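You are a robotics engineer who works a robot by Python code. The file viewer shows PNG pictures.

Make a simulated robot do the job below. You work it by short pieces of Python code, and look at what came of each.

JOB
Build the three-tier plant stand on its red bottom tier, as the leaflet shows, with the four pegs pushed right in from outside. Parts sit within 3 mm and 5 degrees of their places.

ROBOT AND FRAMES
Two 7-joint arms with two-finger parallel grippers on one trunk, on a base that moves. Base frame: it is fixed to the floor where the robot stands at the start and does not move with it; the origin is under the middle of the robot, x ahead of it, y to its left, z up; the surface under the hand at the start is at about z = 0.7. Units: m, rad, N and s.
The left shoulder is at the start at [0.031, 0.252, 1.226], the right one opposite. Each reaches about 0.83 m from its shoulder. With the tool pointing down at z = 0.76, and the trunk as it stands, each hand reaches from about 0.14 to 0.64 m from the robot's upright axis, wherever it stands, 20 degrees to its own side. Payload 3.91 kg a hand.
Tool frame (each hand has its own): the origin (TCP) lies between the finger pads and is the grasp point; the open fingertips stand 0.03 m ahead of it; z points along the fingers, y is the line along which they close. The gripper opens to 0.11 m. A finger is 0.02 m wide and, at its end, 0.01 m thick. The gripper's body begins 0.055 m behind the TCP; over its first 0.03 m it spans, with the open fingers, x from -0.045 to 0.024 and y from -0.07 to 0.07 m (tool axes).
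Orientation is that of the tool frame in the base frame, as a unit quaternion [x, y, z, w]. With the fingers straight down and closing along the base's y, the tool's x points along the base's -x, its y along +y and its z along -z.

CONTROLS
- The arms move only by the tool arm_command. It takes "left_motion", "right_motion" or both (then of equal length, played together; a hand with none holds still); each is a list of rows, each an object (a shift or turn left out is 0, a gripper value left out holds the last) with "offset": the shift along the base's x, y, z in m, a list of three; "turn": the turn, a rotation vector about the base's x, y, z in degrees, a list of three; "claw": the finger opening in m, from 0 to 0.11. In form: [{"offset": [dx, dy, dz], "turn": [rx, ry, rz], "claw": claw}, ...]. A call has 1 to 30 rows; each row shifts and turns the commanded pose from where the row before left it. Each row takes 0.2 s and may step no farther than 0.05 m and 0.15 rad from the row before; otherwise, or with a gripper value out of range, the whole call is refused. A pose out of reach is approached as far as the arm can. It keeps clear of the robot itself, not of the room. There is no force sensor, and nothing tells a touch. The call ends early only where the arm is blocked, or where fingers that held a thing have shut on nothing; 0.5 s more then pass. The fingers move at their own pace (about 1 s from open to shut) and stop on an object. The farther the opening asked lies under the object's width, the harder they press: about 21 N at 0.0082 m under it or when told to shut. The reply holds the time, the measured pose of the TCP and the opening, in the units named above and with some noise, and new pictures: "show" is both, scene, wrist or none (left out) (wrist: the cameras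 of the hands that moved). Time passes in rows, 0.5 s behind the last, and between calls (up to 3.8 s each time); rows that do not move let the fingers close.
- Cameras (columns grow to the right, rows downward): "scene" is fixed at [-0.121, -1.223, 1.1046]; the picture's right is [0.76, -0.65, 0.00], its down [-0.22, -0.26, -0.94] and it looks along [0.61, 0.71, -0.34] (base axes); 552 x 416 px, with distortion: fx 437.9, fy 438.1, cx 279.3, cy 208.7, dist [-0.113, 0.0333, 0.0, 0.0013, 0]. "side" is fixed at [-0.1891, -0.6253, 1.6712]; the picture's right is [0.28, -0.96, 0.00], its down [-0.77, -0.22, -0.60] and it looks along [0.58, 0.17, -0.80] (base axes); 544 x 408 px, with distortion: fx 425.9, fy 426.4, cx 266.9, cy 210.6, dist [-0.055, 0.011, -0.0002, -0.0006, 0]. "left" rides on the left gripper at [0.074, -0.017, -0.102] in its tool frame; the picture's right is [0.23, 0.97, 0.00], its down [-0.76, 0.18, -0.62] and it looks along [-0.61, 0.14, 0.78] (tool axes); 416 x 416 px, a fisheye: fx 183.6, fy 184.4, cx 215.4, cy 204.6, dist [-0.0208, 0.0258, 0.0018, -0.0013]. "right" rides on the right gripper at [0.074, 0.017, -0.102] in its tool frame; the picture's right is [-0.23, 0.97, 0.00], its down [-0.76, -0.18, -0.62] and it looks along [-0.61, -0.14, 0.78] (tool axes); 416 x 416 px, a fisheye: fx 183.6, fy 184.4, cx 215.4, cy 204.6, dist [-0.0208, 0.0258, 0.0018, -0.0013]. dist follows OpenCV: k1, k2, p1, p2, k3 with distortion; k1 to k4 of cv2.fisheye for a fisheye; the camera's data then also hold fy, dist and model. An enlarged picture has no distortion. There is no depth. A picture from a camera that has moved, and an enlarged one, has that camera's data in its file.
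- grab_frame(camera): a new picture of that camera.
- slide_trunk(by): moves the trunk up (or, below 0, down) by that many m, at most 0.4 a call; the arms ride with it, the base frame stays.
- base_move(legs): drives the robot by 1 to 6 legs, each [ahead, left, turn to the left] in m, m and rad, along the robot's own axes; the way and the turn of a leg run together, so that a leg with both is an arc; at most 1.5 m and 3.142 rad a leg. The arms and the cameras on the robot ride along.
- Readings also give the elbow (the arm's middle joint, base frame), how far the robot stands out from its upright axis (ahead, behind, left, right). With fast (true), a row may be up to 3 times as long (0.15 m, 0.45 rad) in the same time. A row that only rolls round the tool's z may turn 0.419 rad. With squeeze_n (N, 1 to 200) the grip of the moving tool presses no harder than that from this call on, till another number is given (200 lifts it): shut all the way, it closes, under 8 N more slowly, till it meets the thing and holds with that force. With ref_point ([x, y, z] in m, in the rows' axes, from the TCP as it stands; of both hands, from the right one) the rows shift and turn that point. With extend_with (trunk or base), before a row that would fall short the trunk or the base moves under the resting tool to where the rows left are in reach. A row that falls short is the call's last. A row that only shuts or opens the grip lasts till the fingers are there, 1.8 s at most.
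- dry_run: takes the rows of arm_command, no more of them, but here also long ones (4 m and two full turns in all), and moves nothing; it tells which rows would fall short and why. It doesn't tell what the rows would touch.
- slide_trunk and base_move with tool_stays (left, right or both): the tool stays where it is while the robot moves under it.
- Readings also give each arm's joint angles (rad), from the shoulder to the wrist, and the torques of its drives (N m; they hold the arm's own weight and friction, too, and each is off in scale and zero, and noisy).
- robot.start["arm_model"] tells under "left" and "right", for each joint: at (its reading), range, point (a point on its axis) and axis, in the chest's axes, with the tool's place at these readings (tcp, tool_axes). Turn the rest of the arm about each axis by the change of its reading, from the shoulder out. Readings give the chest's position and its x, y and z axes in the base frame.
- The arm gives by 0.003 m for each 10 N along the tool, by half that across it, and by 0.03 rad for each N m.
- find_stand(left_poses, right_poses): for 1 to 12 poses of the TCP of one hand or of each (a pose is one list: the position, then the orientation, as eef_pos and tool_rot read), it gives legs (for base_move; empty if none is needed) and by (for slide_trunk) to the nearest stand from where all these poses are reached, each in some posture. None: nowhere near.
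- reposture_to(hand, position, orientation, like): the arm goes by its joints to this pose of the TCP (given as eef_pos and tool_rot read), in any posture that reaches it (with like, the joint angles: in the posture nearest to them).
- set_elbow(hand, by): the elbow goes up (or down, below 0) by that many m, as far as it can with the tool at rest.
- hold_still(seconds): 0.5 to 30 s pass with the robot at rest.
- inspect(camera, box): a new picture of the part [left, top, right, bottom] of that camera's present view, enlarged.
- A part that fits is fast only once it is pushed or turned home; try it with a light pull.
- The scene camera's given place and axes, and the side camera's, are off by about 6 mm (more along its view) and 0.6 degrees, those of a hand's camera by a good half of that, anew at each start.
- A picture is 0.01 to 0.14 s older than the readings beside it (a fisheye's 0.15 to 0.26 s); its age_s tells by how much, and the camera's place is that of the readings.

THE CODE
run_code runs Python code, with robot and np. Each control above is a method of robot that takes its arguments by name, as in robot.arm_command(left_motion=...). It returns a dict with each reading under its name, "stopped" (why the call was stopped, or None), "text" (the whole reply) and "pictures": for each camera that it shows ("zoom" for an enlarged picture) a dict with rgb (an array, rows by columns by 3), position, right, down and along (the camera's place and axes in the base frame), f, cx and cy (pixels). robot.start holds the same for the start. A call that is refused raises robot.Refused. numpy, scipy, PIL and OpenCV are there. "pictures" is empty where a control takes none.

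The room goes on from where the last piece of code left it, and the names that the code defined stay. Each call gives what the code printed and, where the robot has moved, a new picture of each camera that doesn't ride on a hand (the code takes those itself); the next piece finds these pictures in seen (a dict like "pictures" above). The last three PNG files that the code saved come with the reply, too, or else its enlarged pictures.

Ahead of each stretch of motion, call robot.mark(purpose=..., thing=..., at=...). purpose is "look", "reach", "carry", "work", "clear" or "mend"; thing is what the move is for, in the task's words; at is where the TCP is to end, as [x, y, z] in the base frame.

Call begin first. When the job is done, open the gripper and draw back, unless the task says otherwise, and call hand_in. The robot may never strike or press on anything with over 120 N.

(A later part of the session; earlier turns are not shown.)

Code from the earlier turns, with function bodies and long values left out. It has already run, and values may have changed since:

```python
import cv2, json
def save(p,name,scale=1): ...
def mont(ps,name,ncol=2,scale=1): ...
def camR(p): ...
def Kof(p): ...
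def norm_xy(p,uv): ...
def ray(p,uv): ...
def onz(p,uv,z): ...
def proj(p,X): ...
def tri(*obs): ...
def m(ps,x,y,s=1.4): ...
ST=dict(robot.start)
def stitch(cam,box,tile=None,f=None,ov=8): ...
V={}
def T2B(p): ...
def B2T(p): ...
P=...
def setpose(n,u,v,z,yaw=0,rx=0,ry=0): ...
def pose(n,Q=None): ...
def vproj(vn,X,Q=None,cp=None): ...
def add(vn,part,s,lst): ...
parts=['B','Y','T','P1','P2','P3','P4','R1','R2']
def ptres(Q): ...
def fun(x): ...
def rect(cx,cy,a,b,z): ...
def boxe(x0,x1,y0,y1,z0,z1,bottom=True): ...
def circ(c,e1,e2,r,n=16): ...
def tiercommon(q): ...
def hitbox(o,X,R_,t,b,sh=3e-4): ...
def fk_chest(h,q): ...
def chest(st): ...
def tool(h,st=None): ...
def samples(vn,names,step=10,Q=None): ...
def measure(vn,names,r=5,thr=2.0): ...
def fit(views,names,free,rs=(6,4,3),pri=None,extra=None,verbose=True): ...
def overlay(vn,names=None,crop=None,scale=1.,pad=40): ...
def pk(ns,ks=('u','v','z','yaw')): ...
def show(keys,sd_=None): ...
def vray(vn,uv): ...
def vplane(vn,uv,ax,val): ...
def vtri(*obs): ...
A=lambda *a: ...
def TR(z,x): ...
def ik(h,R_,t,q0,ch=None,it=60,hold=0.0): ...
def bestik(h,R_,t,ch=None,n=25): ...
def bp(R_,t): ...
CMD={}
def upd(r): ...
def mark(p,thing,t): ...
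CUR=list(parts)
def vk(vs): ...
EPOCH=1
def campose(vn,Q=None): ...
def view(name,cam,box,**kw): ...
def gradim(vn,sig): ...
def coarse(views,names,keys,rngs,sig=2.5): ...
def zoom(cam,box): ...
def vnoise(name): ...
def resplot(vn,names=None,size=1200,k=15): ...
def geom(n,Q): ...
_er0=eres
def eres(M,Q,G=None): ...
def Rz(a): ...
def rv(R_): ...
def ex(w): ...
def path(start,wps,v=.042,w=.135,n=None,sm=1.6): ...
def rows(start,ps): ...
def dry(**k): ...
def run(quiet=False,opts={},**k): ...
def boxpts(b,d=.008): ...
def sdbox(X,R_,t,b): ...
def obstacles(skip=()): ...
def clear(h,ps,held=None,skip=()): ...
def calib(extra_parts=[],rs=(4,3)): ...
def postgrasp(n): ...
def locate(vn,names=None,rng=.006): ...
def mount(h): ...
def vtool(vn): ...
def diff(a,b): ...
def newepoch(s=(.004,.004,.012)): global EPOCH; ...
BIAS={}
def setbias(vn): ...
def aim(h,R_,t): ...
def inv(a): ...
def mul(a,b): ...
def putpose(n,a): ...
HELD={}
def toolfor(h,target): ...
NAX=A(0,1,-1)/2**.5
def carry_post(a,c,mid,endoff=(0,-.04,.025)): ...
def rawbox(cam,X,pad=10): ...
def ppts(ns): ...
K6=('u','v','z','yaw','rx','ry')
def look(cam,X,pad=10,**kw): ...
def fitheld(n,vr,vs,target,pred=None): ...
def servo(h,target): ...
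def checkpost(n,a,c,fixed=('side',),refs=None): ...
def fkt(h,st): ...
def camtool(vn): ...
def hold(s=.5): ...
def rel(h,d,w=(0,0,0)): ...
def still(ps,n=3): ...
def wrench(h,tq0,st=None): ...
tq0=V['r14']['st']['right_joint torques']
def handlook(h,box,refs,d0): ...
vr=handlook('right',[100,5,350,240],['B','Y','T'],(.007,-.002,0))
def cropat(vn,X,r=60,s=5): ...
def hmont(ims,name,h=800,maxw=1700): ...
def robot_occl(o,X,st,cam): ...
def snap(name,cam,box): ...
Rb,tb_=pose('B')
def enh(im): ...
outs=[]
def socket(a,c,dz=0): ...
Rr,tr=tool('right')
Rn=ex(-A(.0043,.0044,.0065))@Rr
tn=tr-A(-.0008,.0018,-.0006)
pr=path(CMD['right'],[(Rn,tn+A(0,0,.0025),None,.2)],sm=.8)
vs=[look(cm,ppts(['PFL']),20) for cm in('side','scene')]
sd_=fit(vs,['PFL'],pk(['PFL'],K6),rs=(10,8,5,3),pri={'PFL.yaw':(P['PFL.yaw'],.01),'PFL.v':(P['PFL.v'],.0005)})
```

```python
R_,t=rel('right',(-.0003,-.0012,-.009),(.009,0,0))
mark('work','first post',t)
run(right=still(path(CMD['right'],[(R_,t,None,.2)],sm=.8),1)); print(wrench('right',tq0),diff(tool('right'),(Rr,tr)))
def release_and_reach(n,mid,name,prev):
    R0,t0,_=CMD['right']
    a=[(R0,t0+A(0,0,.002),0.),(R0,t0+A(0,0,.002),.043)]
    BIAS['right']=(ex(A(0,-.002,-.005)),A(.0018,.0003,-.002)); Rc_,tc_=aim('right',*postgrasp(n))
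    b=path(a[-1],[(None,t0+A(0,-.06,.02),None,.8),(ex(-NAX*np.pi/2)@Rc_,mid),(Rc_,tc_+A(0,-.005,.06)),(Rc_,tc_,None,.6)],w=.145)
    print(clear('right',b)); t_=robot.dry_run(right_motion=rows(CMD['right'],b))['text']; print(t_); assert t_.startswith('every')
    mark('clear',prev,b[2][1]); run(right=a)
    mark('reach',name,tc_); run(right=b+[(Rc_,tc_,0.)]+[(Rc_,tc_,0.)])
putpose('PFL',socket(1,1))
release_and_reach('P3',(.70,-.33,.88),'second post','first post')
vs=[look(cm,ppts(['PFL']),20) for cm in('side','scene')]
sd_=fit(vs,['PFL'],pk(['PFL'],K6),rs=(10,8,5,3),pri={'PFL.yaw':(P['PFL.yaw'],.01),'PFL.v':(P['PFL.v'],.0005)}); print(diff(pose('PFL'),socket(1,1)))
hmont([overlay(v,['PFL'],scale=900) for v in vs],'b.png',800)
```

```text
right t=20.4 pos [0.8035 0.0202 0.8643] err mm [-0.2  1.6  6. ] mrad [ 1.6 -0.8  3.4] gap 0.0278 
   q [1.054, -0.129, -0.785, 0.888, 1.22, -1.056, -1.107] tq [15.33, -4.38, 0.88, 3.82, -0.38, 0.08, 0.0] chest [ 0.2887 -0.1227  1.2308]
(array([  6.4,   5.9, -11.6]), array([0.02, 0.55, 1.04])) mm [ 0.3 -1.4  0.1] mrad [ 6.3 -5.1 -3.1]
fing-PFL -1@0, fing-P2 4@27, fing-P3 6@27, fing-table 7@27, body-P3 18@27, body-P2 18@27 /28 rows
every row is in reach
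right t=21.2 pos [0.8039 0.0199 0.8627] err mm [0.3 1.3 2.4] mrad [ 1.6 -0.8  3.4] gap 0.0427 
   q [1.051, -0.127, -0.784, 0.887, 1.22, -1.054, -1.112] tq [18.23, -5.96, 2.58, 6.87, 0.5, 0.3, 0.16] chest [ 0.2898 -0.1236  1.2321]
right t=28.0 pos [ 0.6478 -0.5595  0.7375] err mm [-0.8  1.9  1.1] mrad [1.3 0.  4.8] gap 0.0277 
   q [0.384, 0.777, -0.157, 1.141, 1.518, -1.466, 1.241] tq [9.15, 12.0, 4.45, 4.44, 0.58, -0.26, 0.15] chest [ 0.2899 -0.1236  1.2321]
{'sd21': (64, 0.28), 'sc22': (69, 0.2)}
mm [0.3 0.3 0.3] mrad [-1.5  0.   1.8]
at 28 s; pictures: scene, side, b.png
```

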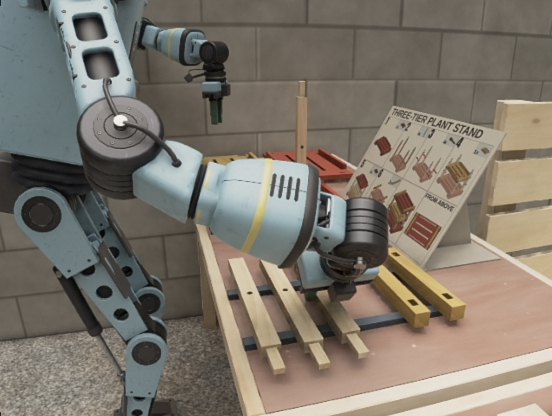

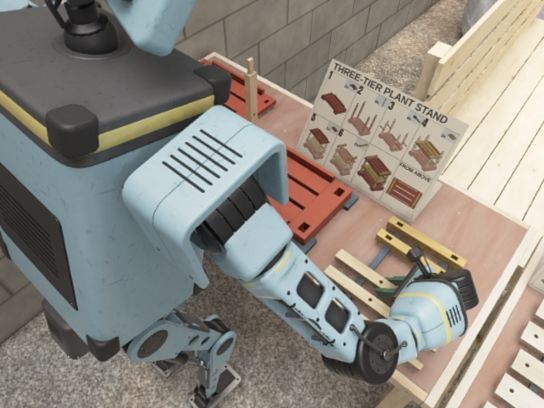

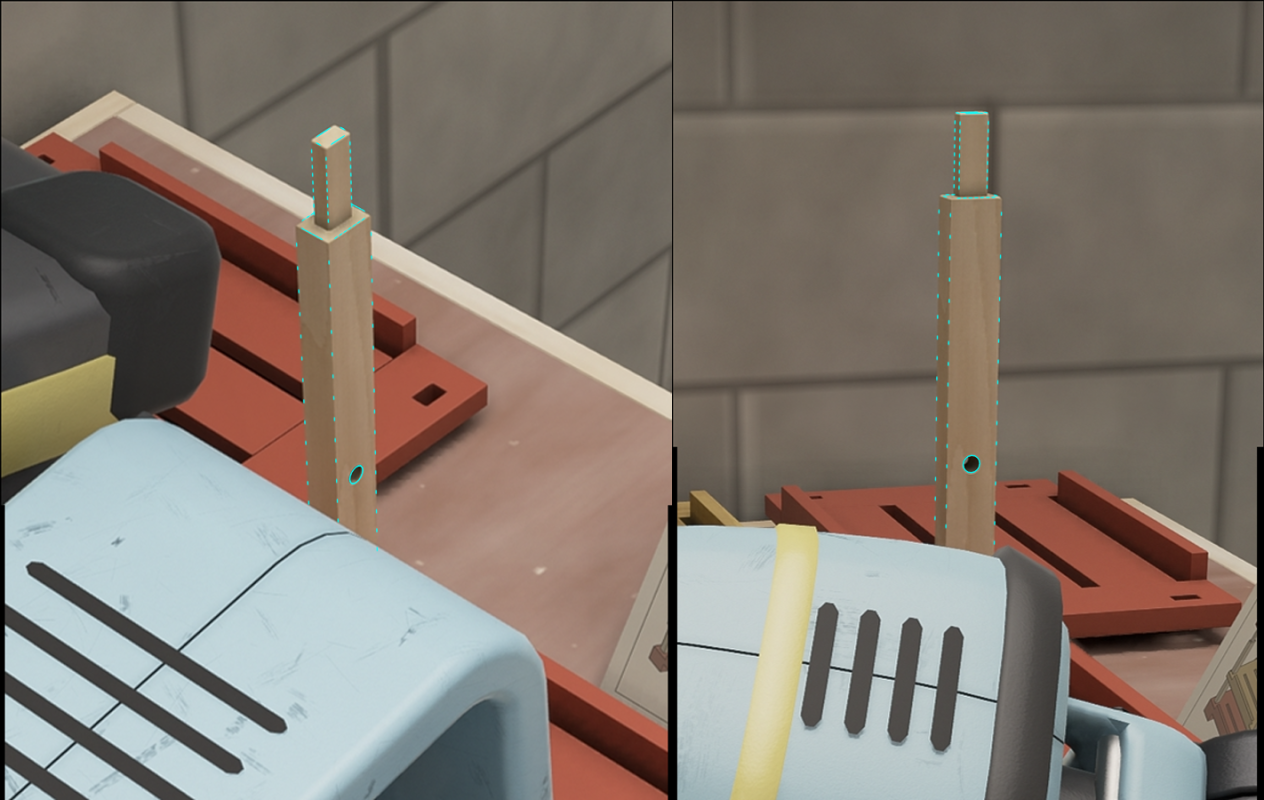

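```python
DATA={'right':['r3','r10','r12'],'left':['l9']}
def jac(h,q,st):
    Rc,tc=chest(st); Rn,tn,pts,ax=fk_chest(h,q); J=np.r_[Rc@np.cross(ax,tn-pts).T,Rc@ax.T]; r=Rc@tn; Rt=Rc@Rn
    Bm=np.zeros((6,4)); Bm[:3,:3]=np.eye(3); Bm[:3,3]=np.cross([0,0,1],r); Bm[5,3]=1
    Tm=np.zeros((6,6)); Tm[:3,:3]=Rt; Tm[3:,3:]=Rt
    return np.c_[J*.005,Bm*A(.003,.003,.002,.006),Tm*A(.001,.001,.0015,.002,.002,.002)]
def predict(h,R_,t,q0=None):
    W=1/A(.0007,.0007,.0007,.002,.002,.002); Aa=[];b=[]
    for vn in DATA[h]:
        st=V[vn]['st']; a=vtool(vn); c=tool(h,st); Aa.append(jac(h,st[h+'_joint angles'],st)*W[:,None]); b.append(np.r_[a[1]-c[1],rv(a[0]@c[0].T)]*W)
    Aa=np.concatenate(Aa);b=np.concatenate(b); x=np.linalg.solve(Aa.T@Aa+np.eye(Aa.shape[1]),Aa.T@b)
    q,e,_=ik(h,R_,t,q0 if q0 is not None else ST[h+'_joint angles']); d=jac(h,q,ST)@x
    print('predicted vis-read',(d*1000).round(1),'q',q.round(2),'rms',np.sqrt(((Aa@x-b)**2).mean()).round(2)); return d
def after_grasp(n,new,refs):
    vr=handlook('right',[120,10,300,245],refs,(0,0,0)); old=pose(n)
    fit([vr],[n],pk([n],('u','v','yaw')),rs=(12,8,5,3)); print('moved',diff(pose(n),old))
    HELD['right']=(new,*mul(inv(vtool(vr)),pose(n))); save(overlay(vr,crop=True,scale=700),'a.png'); putpose(new,pose(n)); putpose(n,old); CUR.remove(n); CUR.append(new); DATA['right'].append(vr); print(HELD['right'][2])
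def carry_post(a,c,mid,name,q0,end=(0,-.05,.03),go=True):
    R0,t0,_=CMD['right']; R1,t1=toolfor('right',socket(a,c,.0332+.007)); d=predict('right',R1,t1,q0)+A(-.0007,.0017,-.0003,.003,.002,.005)
    BIAS['right']=(ex(d[3:]),d[:3]); R1,t1=aim('right',R1,t1)
    pr=path(CMD['right'],[(None,t0+A(0,0,.06),None,.8),(ex(-NAX*np.pi/2)@R0,mid),(R1,t1+A(*end)),(R1,t1+A(0,0,.016),None,.8),(R1,t1,None,.25)],w=.145)
    print(clear('right',pr,HELD['right'],[HELD['right'][0]])); t_=dry(right=pr[:30]); print(t_); assert t_.startswith('every')
    if go: mark('carry',name,toolfor('right',socket(a,c))[1]); run(right=still(pr))
    return pr
after_grasp('P3','PNL',['P1','P2','R1','R2','B'])
pr=carry_post(-1,1,(.665,-.36,.90),'second post',[.9,.1,-.8,1.6,1.,-1.1,-.5],end=(0,-.09,.035),go=False)
```

```text
{'r23': (228, 0.32)}
r23.0=1.0(0.1), r23.1=-1.0(0.1), r23.2=0.2(0.1), r23.3=0.2(0.3), r23.4=-2.0(0.4), r23.5=-6.6(0.4)
vis-read mm [ 2.5 -1.2 -1.1] mrad [ 0.7 -2.9 -9.6] vis-cmd mm [ 1.7  0.7 -0.1] mrad [ 2.  -2.9 -4.8]
{'r23': (61, 0.41)}
moved mm [-0.3  0.3  0. ] mrad [0.  0.  0.9]
[ 0.1073 -0.0001  0.1099]
predicted vis-read [ 9.2 -1.4 -1.3 -3.  -7.4 -9.4] q [ 0.79  0.1  -0.96  1.71  0.92 -1.14 -0.51] rms 0.48
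held-B 9@29, fing-table 17@0, held-table 22@0 /30 rows
every row is in reach
at 28 s; pictures: scene, side, a.png
```

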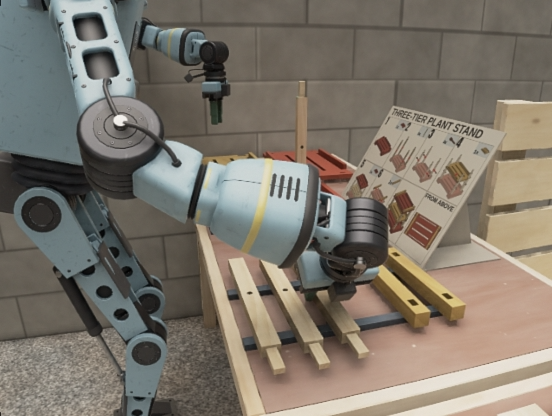

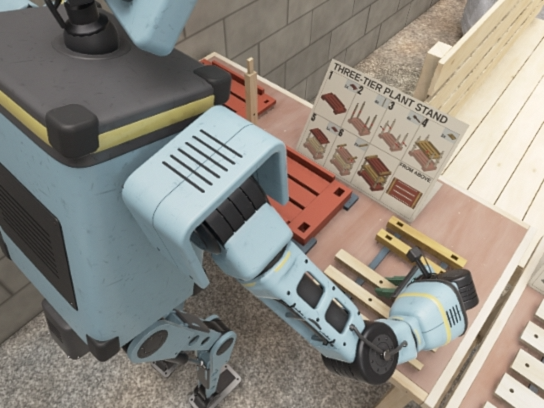

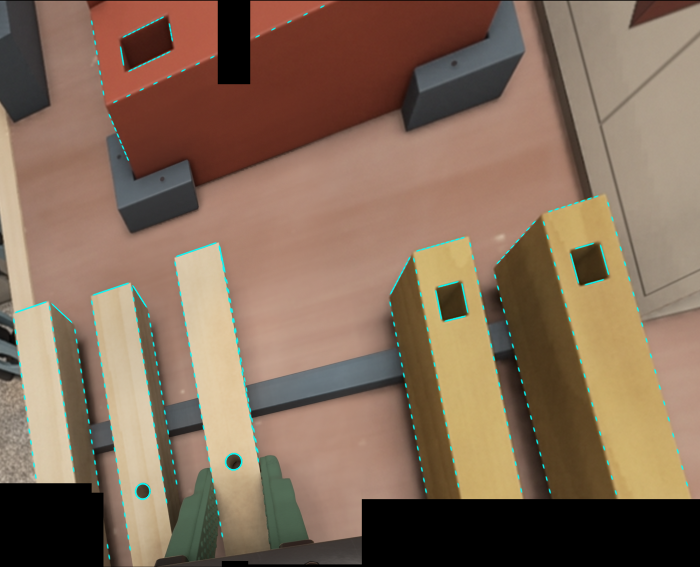

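```python
NG=48; P.update(hr=.0085,hh=.02,hc=.002,sr=.004,gl=.066,gc=.0015)
_ang=np.arange(NG)*2*np.pi/NG
def gverts(Q):
    prof=[(Q['hr']-Q['hc'],0),(Q['hr'],-Q['hc']),(Q['hr'],-Q['hh']+Q['hc']),(Q['hr']-Q['hc'],-Q['hh']),(Q['sr'],-Q['hh']),(Q['sr'],-Q['gl']+Q['gc']),(Q['sr']-Q['gc'],-Q['gl'])]
    return np.array([np.c_[r*np.cos(_ang),r*np.sin(_ang),np.full(NG,z)] for r,z in prof])
_geom1=geom
def geom(n,Q):
    if n[0]=='G':
        v=gverts(Q); e=np.concatenate([np.stack([v,np.roll(v,-1,1)],2).reshape(-1,2,3),np.stack([v[:-1],v[1:]],2).reshape(-1,2,3)])
        return e,np.array([(-Q['hr'],Q['hr'],-Q['hr'],Q['hr'],-Q['hh'],0),(-Q['sr'],Q['sr'],-Q['sr'],Q['sr'],-Q['gl'],-Q['hh'])])
    if n[0]=='H':
        b=[(-Q['Ha'],Q['Ha'],-Q['Hb'],Q['Hb'],-.03,0)]; return np.array(boxe(*b[0],False)),np.array(b)
    return _geom1(n,Q)
def eres(M,Q,G=None):
    if G is not None:
        for k in 'FGH':
            if k not in G: G[k]=geom(k,Q)[0]
    return _er0(M,Q,G)
_samples0=samples
def samples(vn,names,step=10,Q=None):
    Q=Q or P; out=_samples0(vn,names,step,Q); v=V[vn]; cp=campose(vn,Q); H,W=v['rgb'].shape[:2]
    for n in names:
        if n[0]!='G' or n not in v['parts']: continue
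        R_,t=pose(n,Q); Xv=gverts(Q).reshape(-1,3)@R_.T+t
        if ((Xv-cp[1])@cp[0][:,2]).min()<.02: continue
        pv=vproj(vn,Xv,Q,cp).astype(np.float32); idx=[];ts=[];who=[];hulls=[];ln=[]
        for w,(a,b) in enumerate([(0,4*NG),(4*NG,7*NG)]):
            hi=cv2.convexHull(pv[a:b],returnPoints=False).ravel()+a; hulls.append(pv[hi])
            for i,j in zip(hi,np.roll(hi,-1)):
                i,j=min(i,j),max(i,j); l=np.linalg.norm(pv[i]-pv[j])
                if i//NG==j//NG: k=i if j-i==1 else j
                elif j//NG==i//NG+1: k=7*NG+i
                else: continue
                m_=max(1,int(l//min(step,4))); idx+=[k]*m_; ts+=list((np.arange(m_)+.5)/m_); who+=[w]*m_; ln+=[min(l,8)]*m_
        idx,ts,who,ln=map(np.array,(idx,ts,who,ln)); e=geom(n,Q)[0][idx]; X=(e[:,0]+(e[:,1]-e[:,0])*ts[:,None])@R_.T+t
        uv=vproj(vn,X,Q,cp); tg=vproj(vn,X+(e[:,1]-e[:,0])@R_.T*1e-2,Q,cp)-uv; tg/=np.linalg.norm(tg,axis=1)[:,None]+1e-12
        ok=np.array([cv2.pointPolygonTest(hulls[1-w],tuple(map(float,p)),True)<-3 for p,w in zip(uv,who)])
        ok&=(uv[:,0]>0)&(uv[:,0]<W-1)&(uv[:,1]>0)&(uv[:,1]<H-1); ok[ok]&=v['_ok'][uv[ok,1].astype(int),uv[ok,0].astype(int)]
        for o in v['parts']:
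            if o!=n:
                for b in geom(o,Q)[1]: ok&=~hitbox(cp[1],X,*pose(o,Q),b,1e-4)
        ok&=~robot_occl(cp[1],X,v['st'],v['cam'])
        out[n]=(idx[ok],ts[ok],uv[ok],tg[ok],ln[ok])
    return out
GS=['G1','G2','G3','G4']
for i,(a,b,c) in enumerate(zip([(542,630),(580,658),(618,687),(658,717)],[(196,523),(205,543),(215,566),(226,589)],[(1386,725),(1335,711),(1284,697),(1229,682)])):
    X,_=vtri(('sd0',A(*a)/.8),('sc0',b),('r0',A(*c)/.6)); setpose(GS[i],*X)
P.update(Ha=.016,Hb=.075); setpose('H',np.mean([P[g+'.u'] for g in GS]),np.mean([P[g+'.v'] for g in GS]),.731,P['B.yaw'])
CUR+=GS+['H']
for vn in('sc0','sd0','r0'): V[vn]['parts']=parts+GS+['H']
ks=pk(GS,'uvz')+pk(['H'])+['hr','hh','hc','sr','Ha','Hb']
sd_=fit(['sc0','sd0','r0'],GS+['H'],ks,rs=(6,4,3,2)); show(ks,sd_)
hmont([overlay(v,GS+['H'],crop=True,scale=900) for v in('sc0','sd0','r0')],'a.png',600)
print(clear('right',pr,HELD['right'],['PNL']))
```

```text
{'sc0': (219, 0.13), 'sd0': (209, 0.17), 'r0': (261, 0.13)}
G1.u=535.2(0.1), G1.v=-77.7(0.2), G1.z=766.6(0.3), G2.u=534.7(0.1), G2.v=-113.8(0.2), G2.z=766.7(0.2), G3.u=534.2(0.1), G3.v=-149.9(0.2), G3.z=766.7(0.2), G4.u=533.8(0.1), G4.v=-186.0(0.2), G4.z=766.8(0.2), H.u=534.4(0.1), H.v=-132.1(0.3), H.z=729.4(0.3), H.yaw=-12.5(1.7), hr=7.9(0.0), hh=19.9(0.5), hc=2.4(0.3), sr=4.0(0.1), Ha=18.0(0.1), Hb=75.1(0.2)
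held-B 9@29, fing-table 17@0, held-table 22@0 /30 rows
at 28 s; pictures: a.png
```

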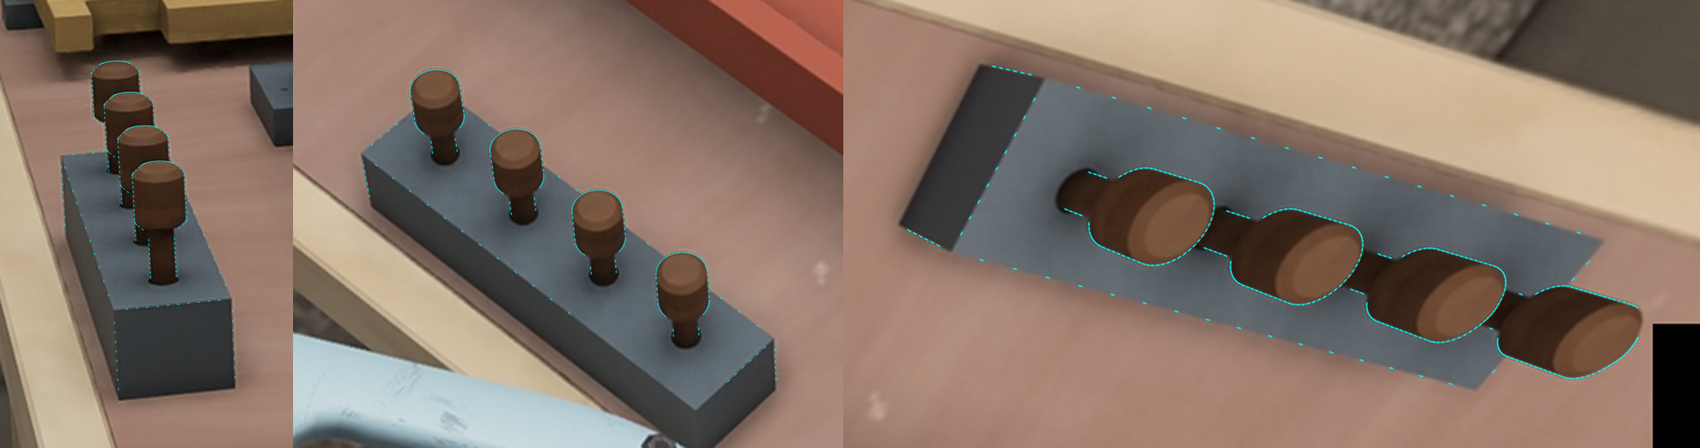

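```python
mark('carry','second post',toolfor('right',socket(-1,1))[1]); run(right=still(pr))
def fitheld(n,vr,vs,target,tight=True):
    h=V[vr]['cam']; pred=mul(vtool(vr),HELD[h][1:]); putpose(n,pred); print('pred',diff(pred,target))
    pri={n+'.yaw':(P[n+'.yaw'],.004),n+'.ry':(P[n+'.ry'],.004),n+'.rx':(P[n+'.rx'],.004 if tight else .03)}
    sd_=fit(vs+[vr],[n],pk([n],K6),rs=(6,4,3),pri=pri); print('all',diff(pose(n),target),(np.array(list(sd_.values()))*1000).round(1))
    HELD[h]=(n,*mul(inv(vtool(vr)),pose(n)))
def checkpost(n,a,c,fixed=('side','scene'),refs=('B','Y','T'),box=(70,5,350,240)):
    vr=handlook('right',list(box),list(refs),CMD['right'][1]+BIAS['right'][1]-tool('right')[1]-A(.0015,0,0)); setbias(vr)
    putpose(n,mul(vtool(vr),HELD['right'][1:]))
    vs=[look(cm,ppts([n])) for cm in fixed]
    fitheld(n,vr,vs,socket(a,c))
    hmont([overlay(v,[n,'B'] if v==vr else [n],crop=True if v==vr else None,scale=900) for v in vs+[vr]],'b.png',700); return vr,vs
vr,vs=checkpost('PNL',-1,1); DATA['right'].append(vr)
```

```text
right t=35.1 pos [0.642  0.0175 0.9057] err mm [-0.8  1.1 -0.6] mrad [ 3.2 -2.  -0.3] gap 0.0277 
   q [0.764, 0.087, -0.944, 1.742, 0.897, -1.168, -0.51] tq [13.32, -5.18, 3.73, 6.92, 0.35, 0.72, 0.16] chest [ 0.2899 -0.1241  1.2303]
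{'r24': (349, 0.31)}
r24.0=6.4(0.1), r24.1=-0.7(0.1), r24.2=-1.4(0.2), r24.3=-1.7(0.5), r24.4=-6.1(0.4), r24.5=-8.5(0.4)
vis-read mm [ 8.2 -0.  -2.1] mrad [-2.8 -6.8 -9. ] vis-cmd mm [ 7.4  1.1 -2.7] mrad [ 0.4 -8.8 -9.3]
right vis-cmd mm [ 7.4  1.1 -2.7] mrad [ 0.4 -8.8 -9.3] vis-read mm [ 8.2 -0.  -2.1] mrad [-2.8 -6.8 -9. ]
pred mm [-0.5  0.9 39.1] mrad [ 0.4 -3.4 -4.9]
{'sc26': (17, 0.29), 'r24': (63, 0.27)}
all mm [-0.6  1.2 39. ] mrad [ 0.1 -1.8 -3.8] [0.1 0.2 0.2 3.4 3.1 1.2]
at 35 s; pictures: scene, side, b.png
```

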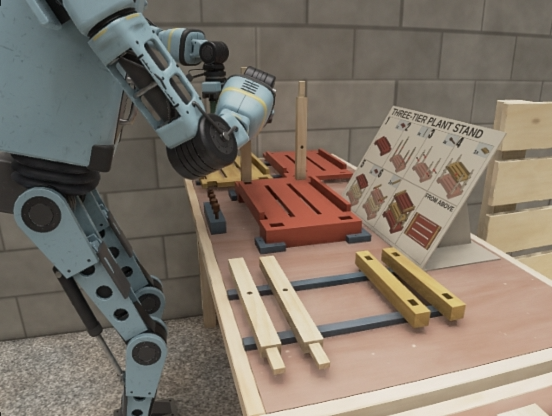

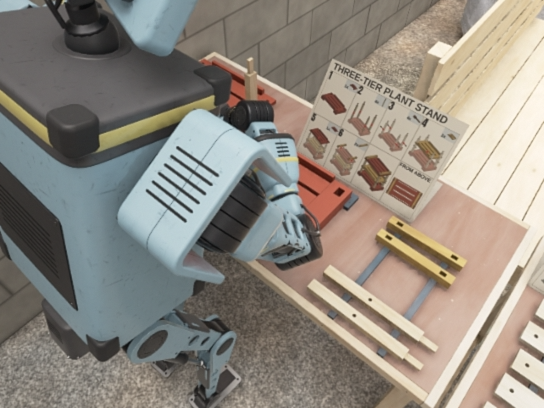

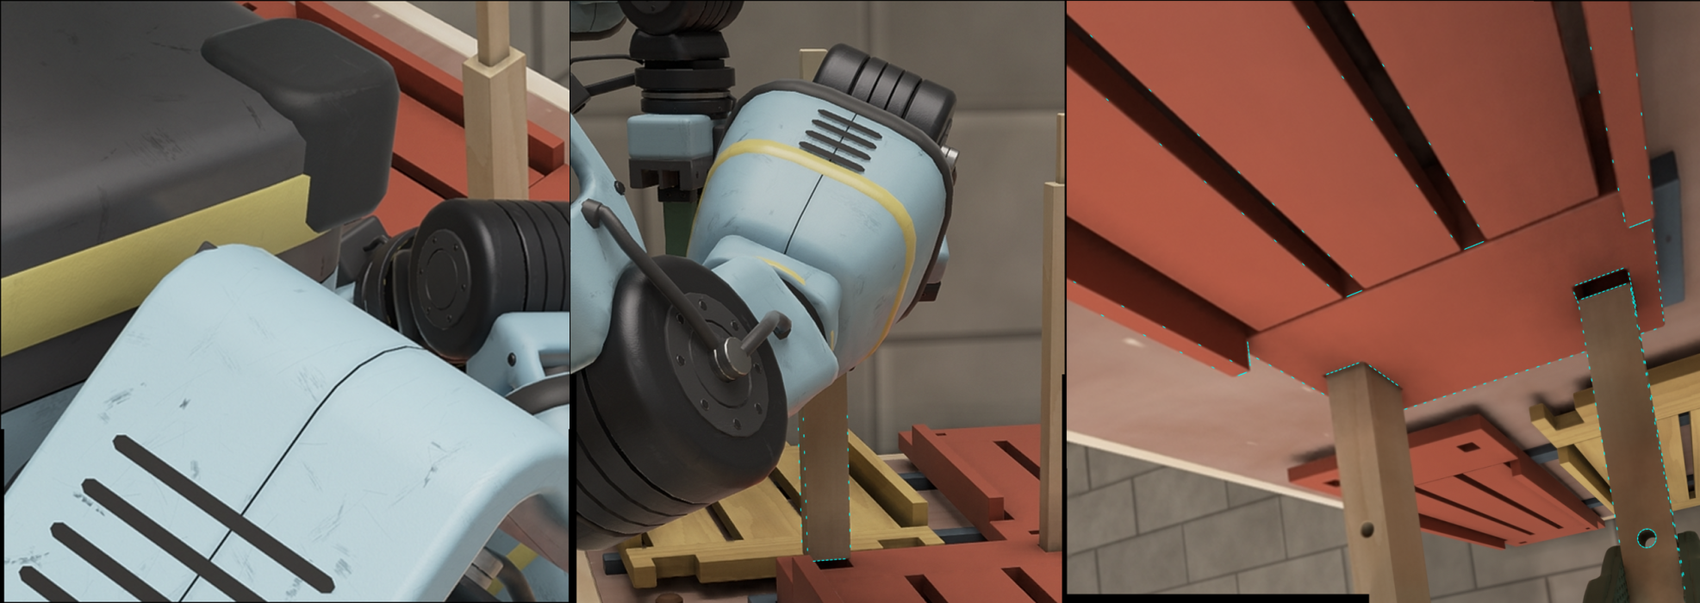

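```python
def insert_post(a,c,name,gain=.85):
    n=HELD['right'][0]; tq0=list(ST['right_joint torques']); e0=tool('right')[1]-CMD['right'][1]
    d=socket(a,c)[1]-pose(n)[1]; R0,t0,_=CMD['right']; hgt=-d[2]; t1=t0+A(d[0]*gain,d[1]*gain,d[2])
    zs=[hgt-.002,.0345,.032,.0285]
    run(right=still([(R0,t1+A(0,0,z),0.) for z in zs],1)); de=tool('right')[1]-CMD['right'][1]-e0; print('lag',de*1000,wrench('right',tq0))
    if de[2]>.0022: print('CAUGHT?'); return False
    run(right=still(path(CMD['right'],[(R0,t1+A(0,0,-.006),None,.25)],sm=1),2)); print('lag',(tool('right')[1]-CMD['right'][1]-e0)*1000,wrench('right',tq0))
    return True
def postfit(n,a,c,cams=('side','scene','right'),refs=('B','Y','T')):
    putpose(n,socket(a,c)); vs=[look(cm,ppts([n]),15) for cm in cams if cm!='right']
    if 'right' in cams: vs.append(handlook('right',[70,5,350,240],list(refs),(.0065,-.001,-.001)))
    sd_=fit(vs,[n],pk([n],K6),rs=(10,8,5,3),pri={n+'.yaw':(P[n+'.yaw'],.01),n+'.v':(P[n+'.v'],.0005)}); print(n,diff(pose(n),socket(a,c)))
    hmont([overlay(v,[n],scale=900) for v in vs],'b.png',600)
if insert_post(-1,1,'second post'): postfit('PNL',-1,1,('scene','right'))
```

```text
right t=36.2 pos [0.6439 0.0164 0.8964] err mm [0.5 1.  0.6] mrad [ 4.7 -3.  -0.8] gap 0.0277 
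   q [0.756, 0.093, -0.948, 1.723, 0.902, -1.147, -0.534] tq [13.04, -5.2, 3.48, 7.42, 0.37, 0.67, 0.17] chest [ 0.29   -0.124   1.2303]
lag [ 1.3168 -0.1082  1.1831] (array([-2.3, -1.2,  0.7]), array([ 0.  , -0.25, -0.31]))
right t=37.7 pos [0.643  0.0166 0.8665] err mm [-0.4  1.2  5.2] mrad [ 6.  -2.6  2.4] gap 0.0277 
   q [0.73, 0.094, -0.962, 1.655, 0.913, -1.082, -0.599] tq [10.3, -2.37, 1.62, 3.64, -0.43, -0.56, 0.16] chest [ 0.2906 -0.1234  1.23  ]
lag [0.4705 0.0462 5.7831] (array([-0.7,  0.7, -8.3]), array([-0.43, -0.08, -0.1 ]))
{'r28': (352, 0.29)}
r28.0=6.8(0.1), r28.1=-1.9(0.1), r28.2=-1.1(0.1), r28.3=-1.8(0.4), r28.4=-7.1(0.4), r28.5=-9.7(0.3)
vis-read mm [ 8.2 -0.2 -1.9] mrad [ -2.4  -5.8 -10.7] vis-cmd mm [7.9 0.9 3.3] mrad [ 3.5 -8.5 -8.3]
{'sc27': (9, 0.37), 'r28': (43, 0.23)}
PNL mm [ 0.2 -0.  -0.1] mrad [-4.7 -0.2  1.6]
at 38 s; pictures: scene, side, b.png
```

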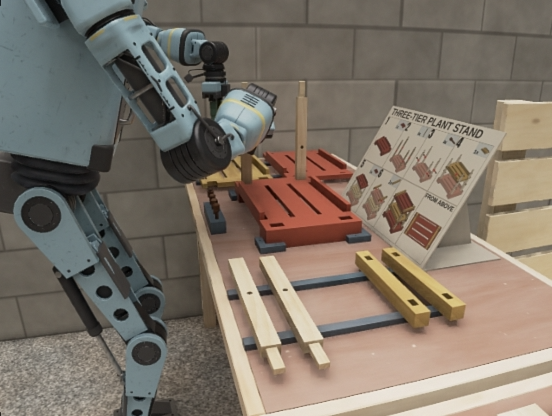

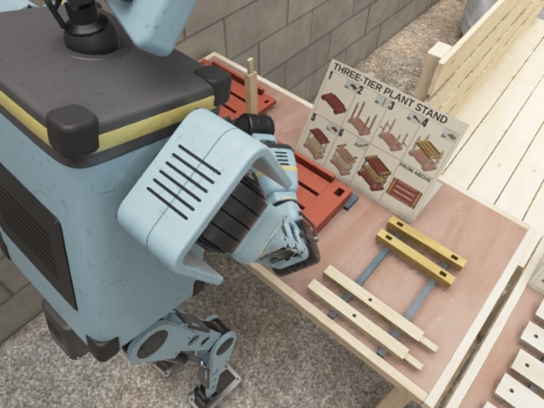

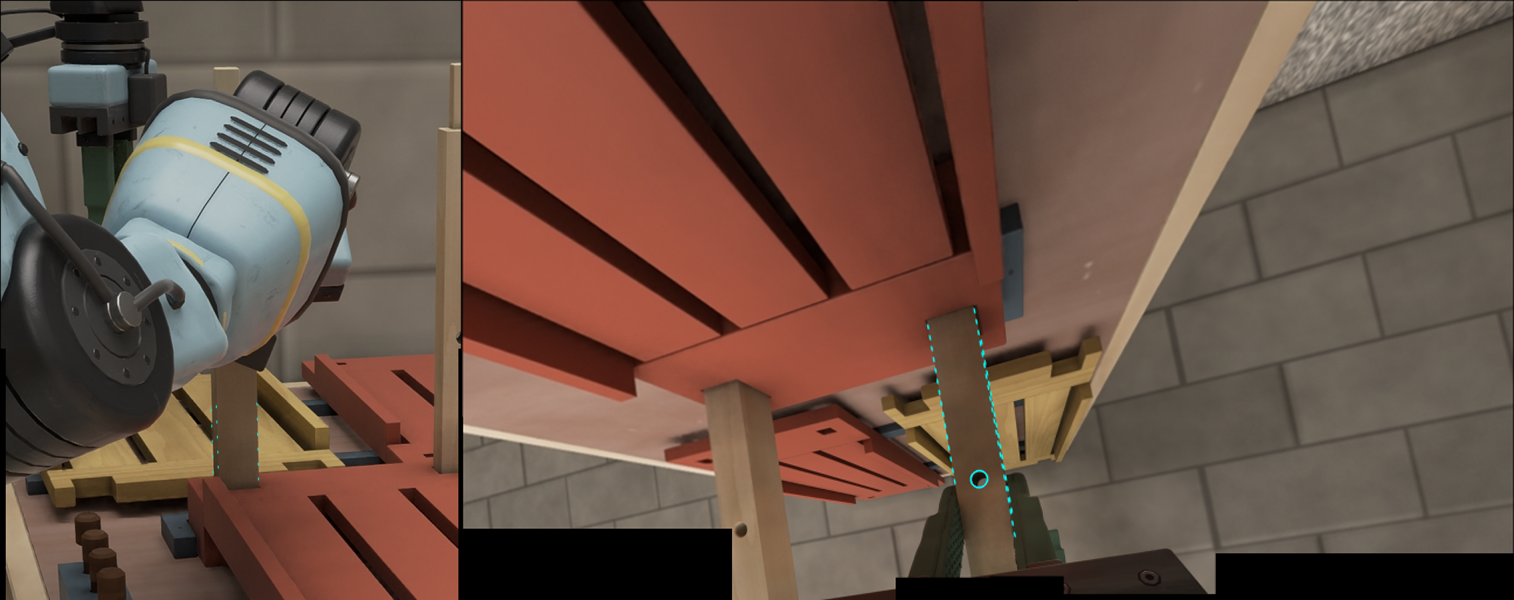

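```python
putpose('PNL',socket(-1,1))
release_and_reach('P2',(.63,-.36,.88),'third post','second post')
assert .026<ST['right_finger_gap']<.029
after_grasp('P2','PFR',['P1','R1','R2','B'])
pr=carry_post(1,-1,(.69,-.50,.885),'third post',[.9,.6,-.6,1.4,1.4,-1.2,-1.2],end=(-.01,-.03,.03))
vr,vs=checkpost('PFR',1,-1,refs=('B','PFL','PNL','H')); DATA['right'].append(vr)
```

```text
fing-PNL -1@0, fing-P1 4@27, fing-P2 6@27, fing-table 7@27, body-P2 18@27, body-P1 18@27 /28 rows
every row is in reach
right t=38.4 pos [0.6431 0.0155 0.864 ] err mm [-0.3  0.1  0.7] mrad [-1.  -0.3  1.1] gap 0.043 
   q [0.728, 0.096, -0.965, 1.653, 0.908, -1.086, -0.599] tq [13.36, -5.88, 3.06, 6.93, 0.29, 0.42, 0.26] chest [ 0.2911 -0.1233  1.2298]
right t=45.1 pos [ 0.5916 -0.5643  0.7372] err mm [1.2 2.5 0.7] mrad [-2.9 -1.8  3.3] gap 0.0274 
   q [0.145, 0.866, -0.096, 1.328, 1.613, -1.381, 1.253] tq [6.91, 12.18, 5.29, 3.65, 0.48, -0.29, 0.16] chest [ 0.291  -0.1231  1.23  ]
{'r29': (140, 0.29)}
r29.0=-0.3(0.2), r29.1=0.1(0.1), r29.2=0.5(0.1), r29.3=-0.5(0.6), r29.4=-1.1(0.6), r29.5=-4.4(0.5)
vis-read mm [ 2.7  0.7 -0.9] mrad [ 2.2 -0.5 -5.3] vis-cmd mm [ 3.9  3.2 -0.2] mrad [-0.6 -2.2 -2. ]
{'r29': (60, 0.37)}
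moved mm [1.9 0.3 0. ] mrad [-0.  -0.   1.5]
[0.1058 0.0002 0.1079]
predicted vis-read [ 5.4 -2.5 -0.9 -2.6 -5.1 -9.2] q [ 0.93  0.58 -0.59  1.33  1.6  -1.38 -1.26] rms 0.59
held-B 8@27, fing-table 18@0, held-table 22@0 /28 rows
every row is in reach
right t=51.5 pos [ 0.803  -0.315   0.9044] err mm [-0.1 -0.8  1. ] mrad [ 0.9 -2.9 -5.1] gap 0.0274 
   q [0.857, 0.487, -0.403, 1.358, 1.463, -1.499, -1.253] tq [17.16, 4.29, 4.6, 6.26, 0.81, 0.13, 0.2] chest [ 0.2911 -0.1232  1.23  ]
{'r30': (235, 0.34)}
r30.0=3.9(0.3), r30.1=-1.4(0.1), r30.2=-0.4(0.2), r30.3=-3.5(0.6), r30.4=-5.2(0.9), r30.5=-7.6(0.5)
vis-read mm [ 4.9 -2.1 -1. ] mrad [-3.2 -5.  -5.1] vis-cmd mm [ 4.8 -2.9 -0. ] mrad [ -2.3  -7.9 -10.2]
right vis-cmd mm [ 4.8 -2.9 -0. ] mrad [ -2.3  -7.9 -10.2] vis-read mm [ 4.9 -2.1 -1. ] mrad [-3.2 -5.  -5.1]
pred mm [ 1.  -2.5 41.3] mrad [-2.8 -4.8 -5.9]
{'sd31': (57, 0.49), 'sc32': (36, 0.17), 'r30': (59, 0.35)}
all mm [ 0.9 -2.4 41.4] mrad [-0.  -4.6 -6.7] [0.1 0.2 0.1 3.4 0.8 1.1]
at 52 s; pictures: scene, side, a.png, b.png
```

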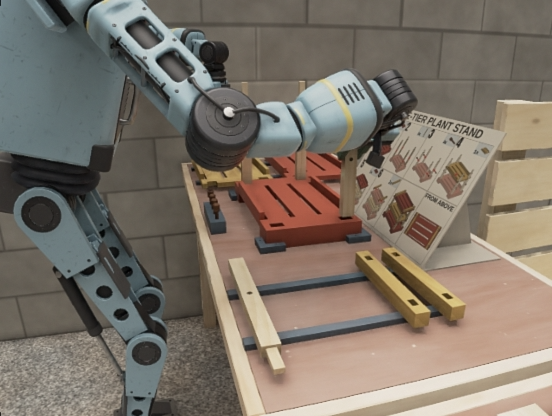

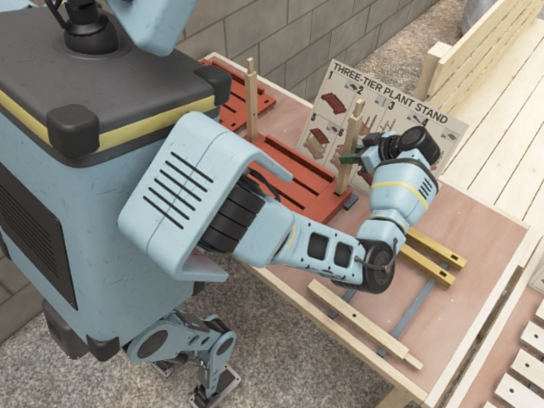

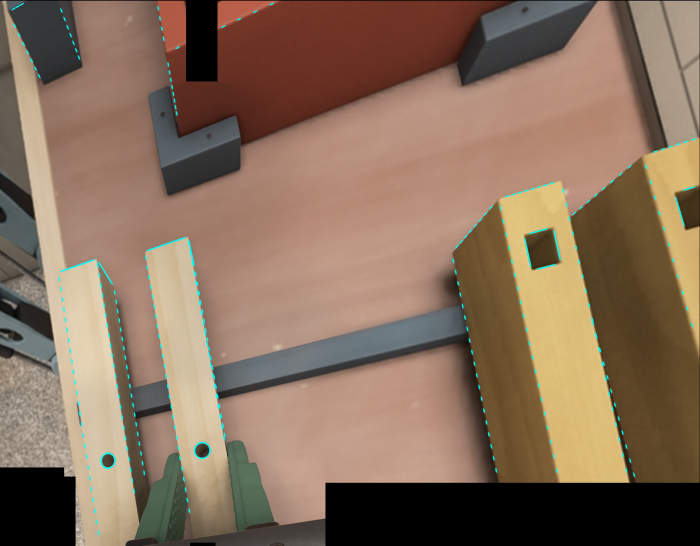

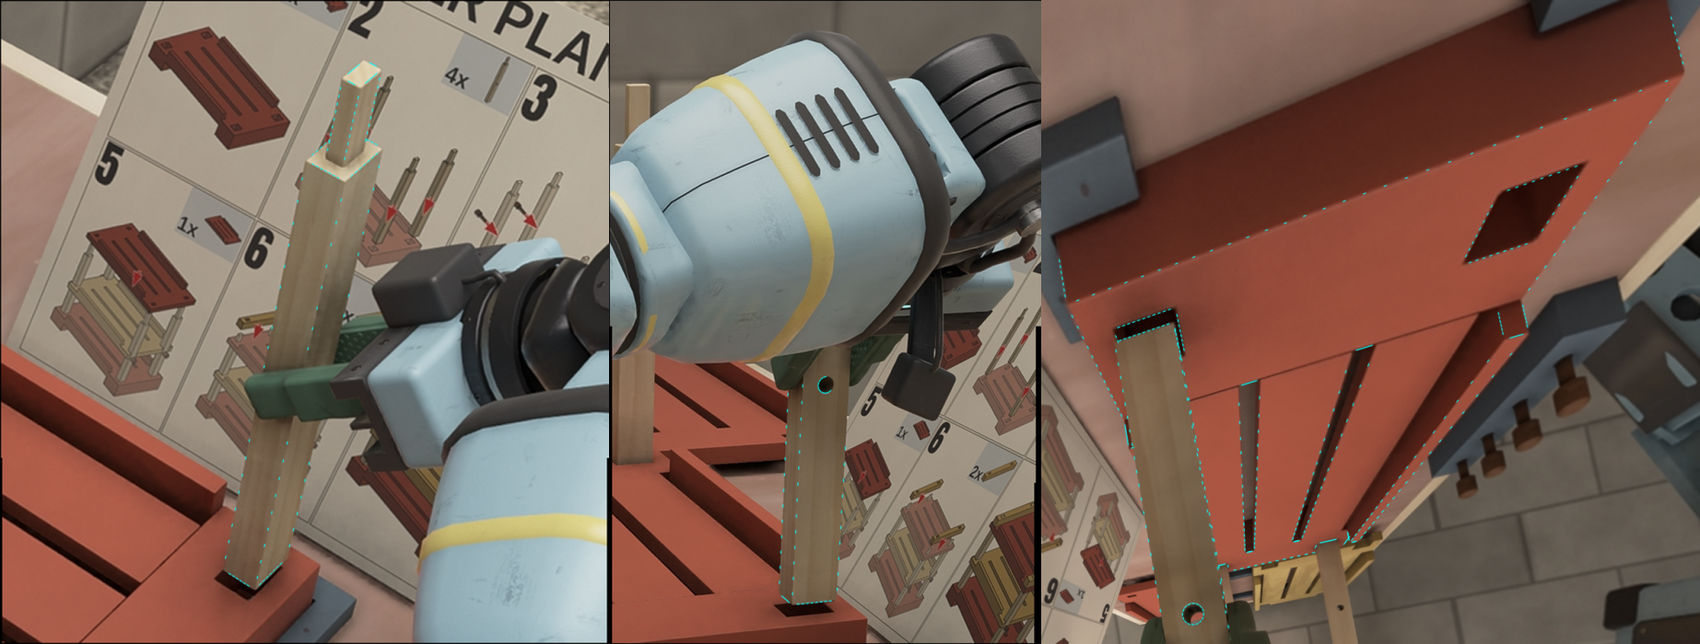

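```python
if insert_post(1,-1,'third post',gain=.85): postfit('PFR',1,-1,('scene','side'))
else: vr,vs=checkpost('PFR',1,-1,refs=('B','PFL','PNL','H'))
```

```text
right t=52.7 pos [ 0.8011 -0.3123  0.8902] err mm [-1.2 -0.2 -0.3] mrad [ 0.9 -2.9 -5.1] gap 0.0274 
   q [0.843, 0.475, -0.41, 1.333, 1.454, -1.48, -1.281] tq [16.99, 3.54, 4.4, 6.44, 0.76, 0.25, 0.2] chest [ 0.2911 -0.1232  1.23  ]
lag [-1.1632  0.5585 -1.2996] (array([-0.1,  1.4, -0.3]), array([-0.13, -0.1 , -0.12]))
right t=54.2 pos [ 0.8032 -0.3113  0.8643] err mm [0.8 0.8 8.3] mrad [ 7.8 -1.9 -0.4] gap 0.0274 
   q [0.834, 0.45, -0.417, 1.248, 1.449, -1.452, -1.363] tq [10.31, 3.79, 0.2, 2.43, -1.41, 0.14, 0.03] chest [ 0.289  -0.1231  1.2297]
lag [0.8753 1.6283 7.3004] (array([  2.6,   3.1, -16.3]), array([-0.18, -0.11,  0.13]))
{'sc33': (23, 0.08), 'sd34': (50, 0.35)}
PFR mm [ 0.4 -0.   0.3] mrad [-0.5 -1.4 -3.6]
at 54 s; pictures: scene, side, b.png
```

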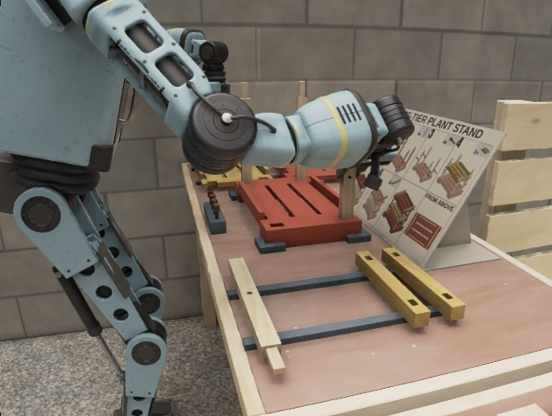

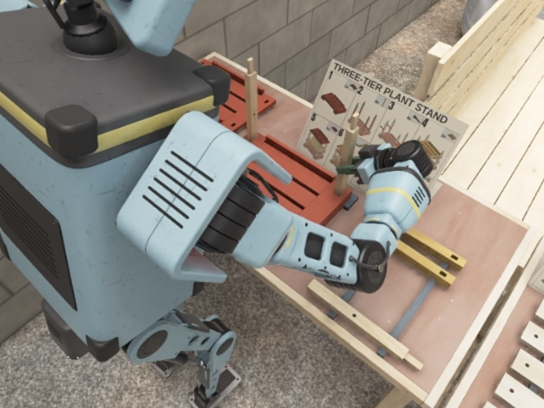

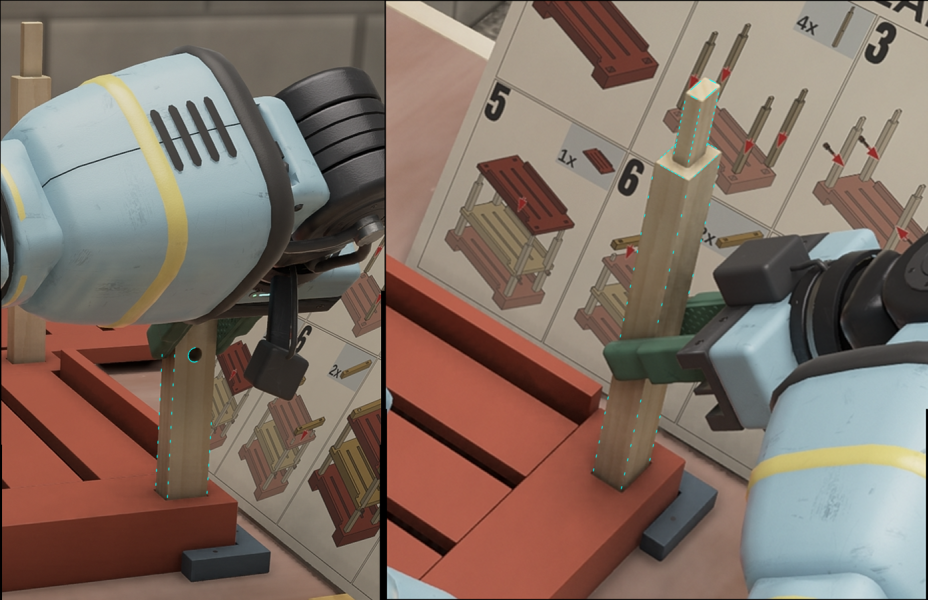

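```python
putpose('PFR',socket(1,-1))
def release_and_reach(n,mid,name,prev):
    R0,t0,_=CMD['right']
    a=[(R0,t0+A(0,0,.004),0.),(R0,t0+A(0,0,.004),.043)]
    BIAS['right']=(ex(A(0,-.002,-.003)),A(.0035,.002,-.001)); Rc_,tc_=aim('right',*postgrasp(n))
    b=path(a[-1],[(None,t0+A(0,-.06,.02),None,.8),(ex(-NAX*np.pi/2)@Rc_,mid),(Rc_,tc_+A(0,-.005,.06)),(Rc_,tc_,None,.6)],w=.145)
    print(clear('right',b)); t_=robot.dry_run(right_motion=rows(CMD['right'],b))['text']; print(t_); assert t_.startswith('every')
    mark('clear',prev,b[2][1]); run(right=a)
    mark('reach',name,tc_); run(right=b+[(Rc_,tc_,0.)]+[(Rc_,tc_,0.)])
release_and_reach('P1',(.66,-.50,.86),'fourth post','third post')
assert .026<ST['right_finger_gap']<.029
after_grasp('P1','PNR',['R1','R2','B','H','PFR'])
pr=carry_post(-1,-1,(.585,-.50,.885),'fourth post',[.5,.8,-.5,2.,1.4,-1.2,-1.1],end=(-.005,-.03,.03))
vr,vs=checkpost('PNR',-1,-1,refs=('B','PFR','H')); DATA['right'].append(vr)
```

```text
fing-PFR 2@0, fing-P1 4@27, fing-table 6@27, body-P1 17@27 /28 rows
every row is in reach
right t=55.0 pos [ 0.8021 -0.3106  0.8615] err mm [-0.2  1.4  1.5] mrad [ 0.1 -2.3  0.1] gap 0.0428 
   q [0.833, 0.45, -0.422, 1.253, 1.44, -1.45, -1.358] tq [16.58, 4.02, 3.93, 6.16, 0.6, 0.14, 0.17] chest [ 0.2904 -0.1225  1.2312]
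right t=61.6 pos [ 0.5288 -0.5613  0.7344] err mm [-1.8  0.5 -1.1] mrad [ 2.1 -1.   1.8] gap 0.0278 
   q [-0.126, 0.897, 0.024, 1.487, 1.662, -1.297, 1.232] tq [4.16, 11.22, 5.22, 3.77, 0.58, -0.24, 0.25] chest [ 0.2905 -0.1227  1.2314]
{'r35': (28, 0.25)}
r35.0=1.3(1.4), r35.1=-0.6(0.5), r35.2=2.6(1.0), r35.3=-1.5(2.3), r35.4=4.6(5.4), r35.5=-6.7(2.3)
vis-read mm [2.7 1.7 1.3] mrad [ 0.1  4.2 -6.9] vis-cmd mm [0.9 2.2 0.2] mrad [ 2.2  3.2 -5.2]
{'r35': (54, 0.88)}
moved mm [-2.6  0.7  0. ] mrad [ 0.   0.  -2.2]
[ 0.1082 -0.0002  0.1098]
predicted vis-read [ 4.9 -0.7 -1.3 -2.2 -3.6 -8.5] q [ 0.45  0.84 -0.43  2.    1.57 -1.21 -1.03] rms 0.87
held-B 9@27, fing-table 17@0, held-table 22@0 /28 rows
every row is in reach
right t=68.0 pos [ 0.6432 -0.3138  0.9073] err mm [ 0.3 -0.3  0.4] mrad [ 6.2 -4.3  1.5] gap 0.0278 
   q [0.363, 0.7, -0.255, 2.011, 1.484, -1.379, -1.042] tq [9.96, 6.24, 4.85, 5.66, 0.77, 0.34, 0.17] chest [ 0.2906 -0.1227  1.2314]
{'r36': (215, 0.34)}
r36.0=3.7(0.2), r36.1=-0.6(0.1), r36.2=-0.2(0.2), r36.3=-1.6(0.8), r36.4=-7.0(0.6), r36.5=-9.2(0.6)
vis-read mm [ 5.2 -0.8 -2.7] mrad [-4.5 -6.4 -9.5] vis-cmd mm [ 5.4 -1.1 -2.3] mrad [  1.7 -10.8  -8. ]
right vis-cmd mm [ 5.4 -1.1 -2.3] mrad [  1.7 -10.8  -8. ] vis-read mm [ 5.2 -0.8 -2.7] mrad [-4.5 -6.4 -9.5]
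pred mm [ 2.7 -2.  39.5] mrad [ 0.9 -9.1 -4.4]
{'sd37': (51, 0.25), 'sc38': (22, 0.17), 'r36': (64, 0.34)}
all mm [ 2.1 -4.  40.2] mrad [ 4.2 -7.3 -5.8] [0.1 0.2 0.1 3.3 0.8 0.9]
at 68 s; pictures: scene, side, a.png, b.png
```

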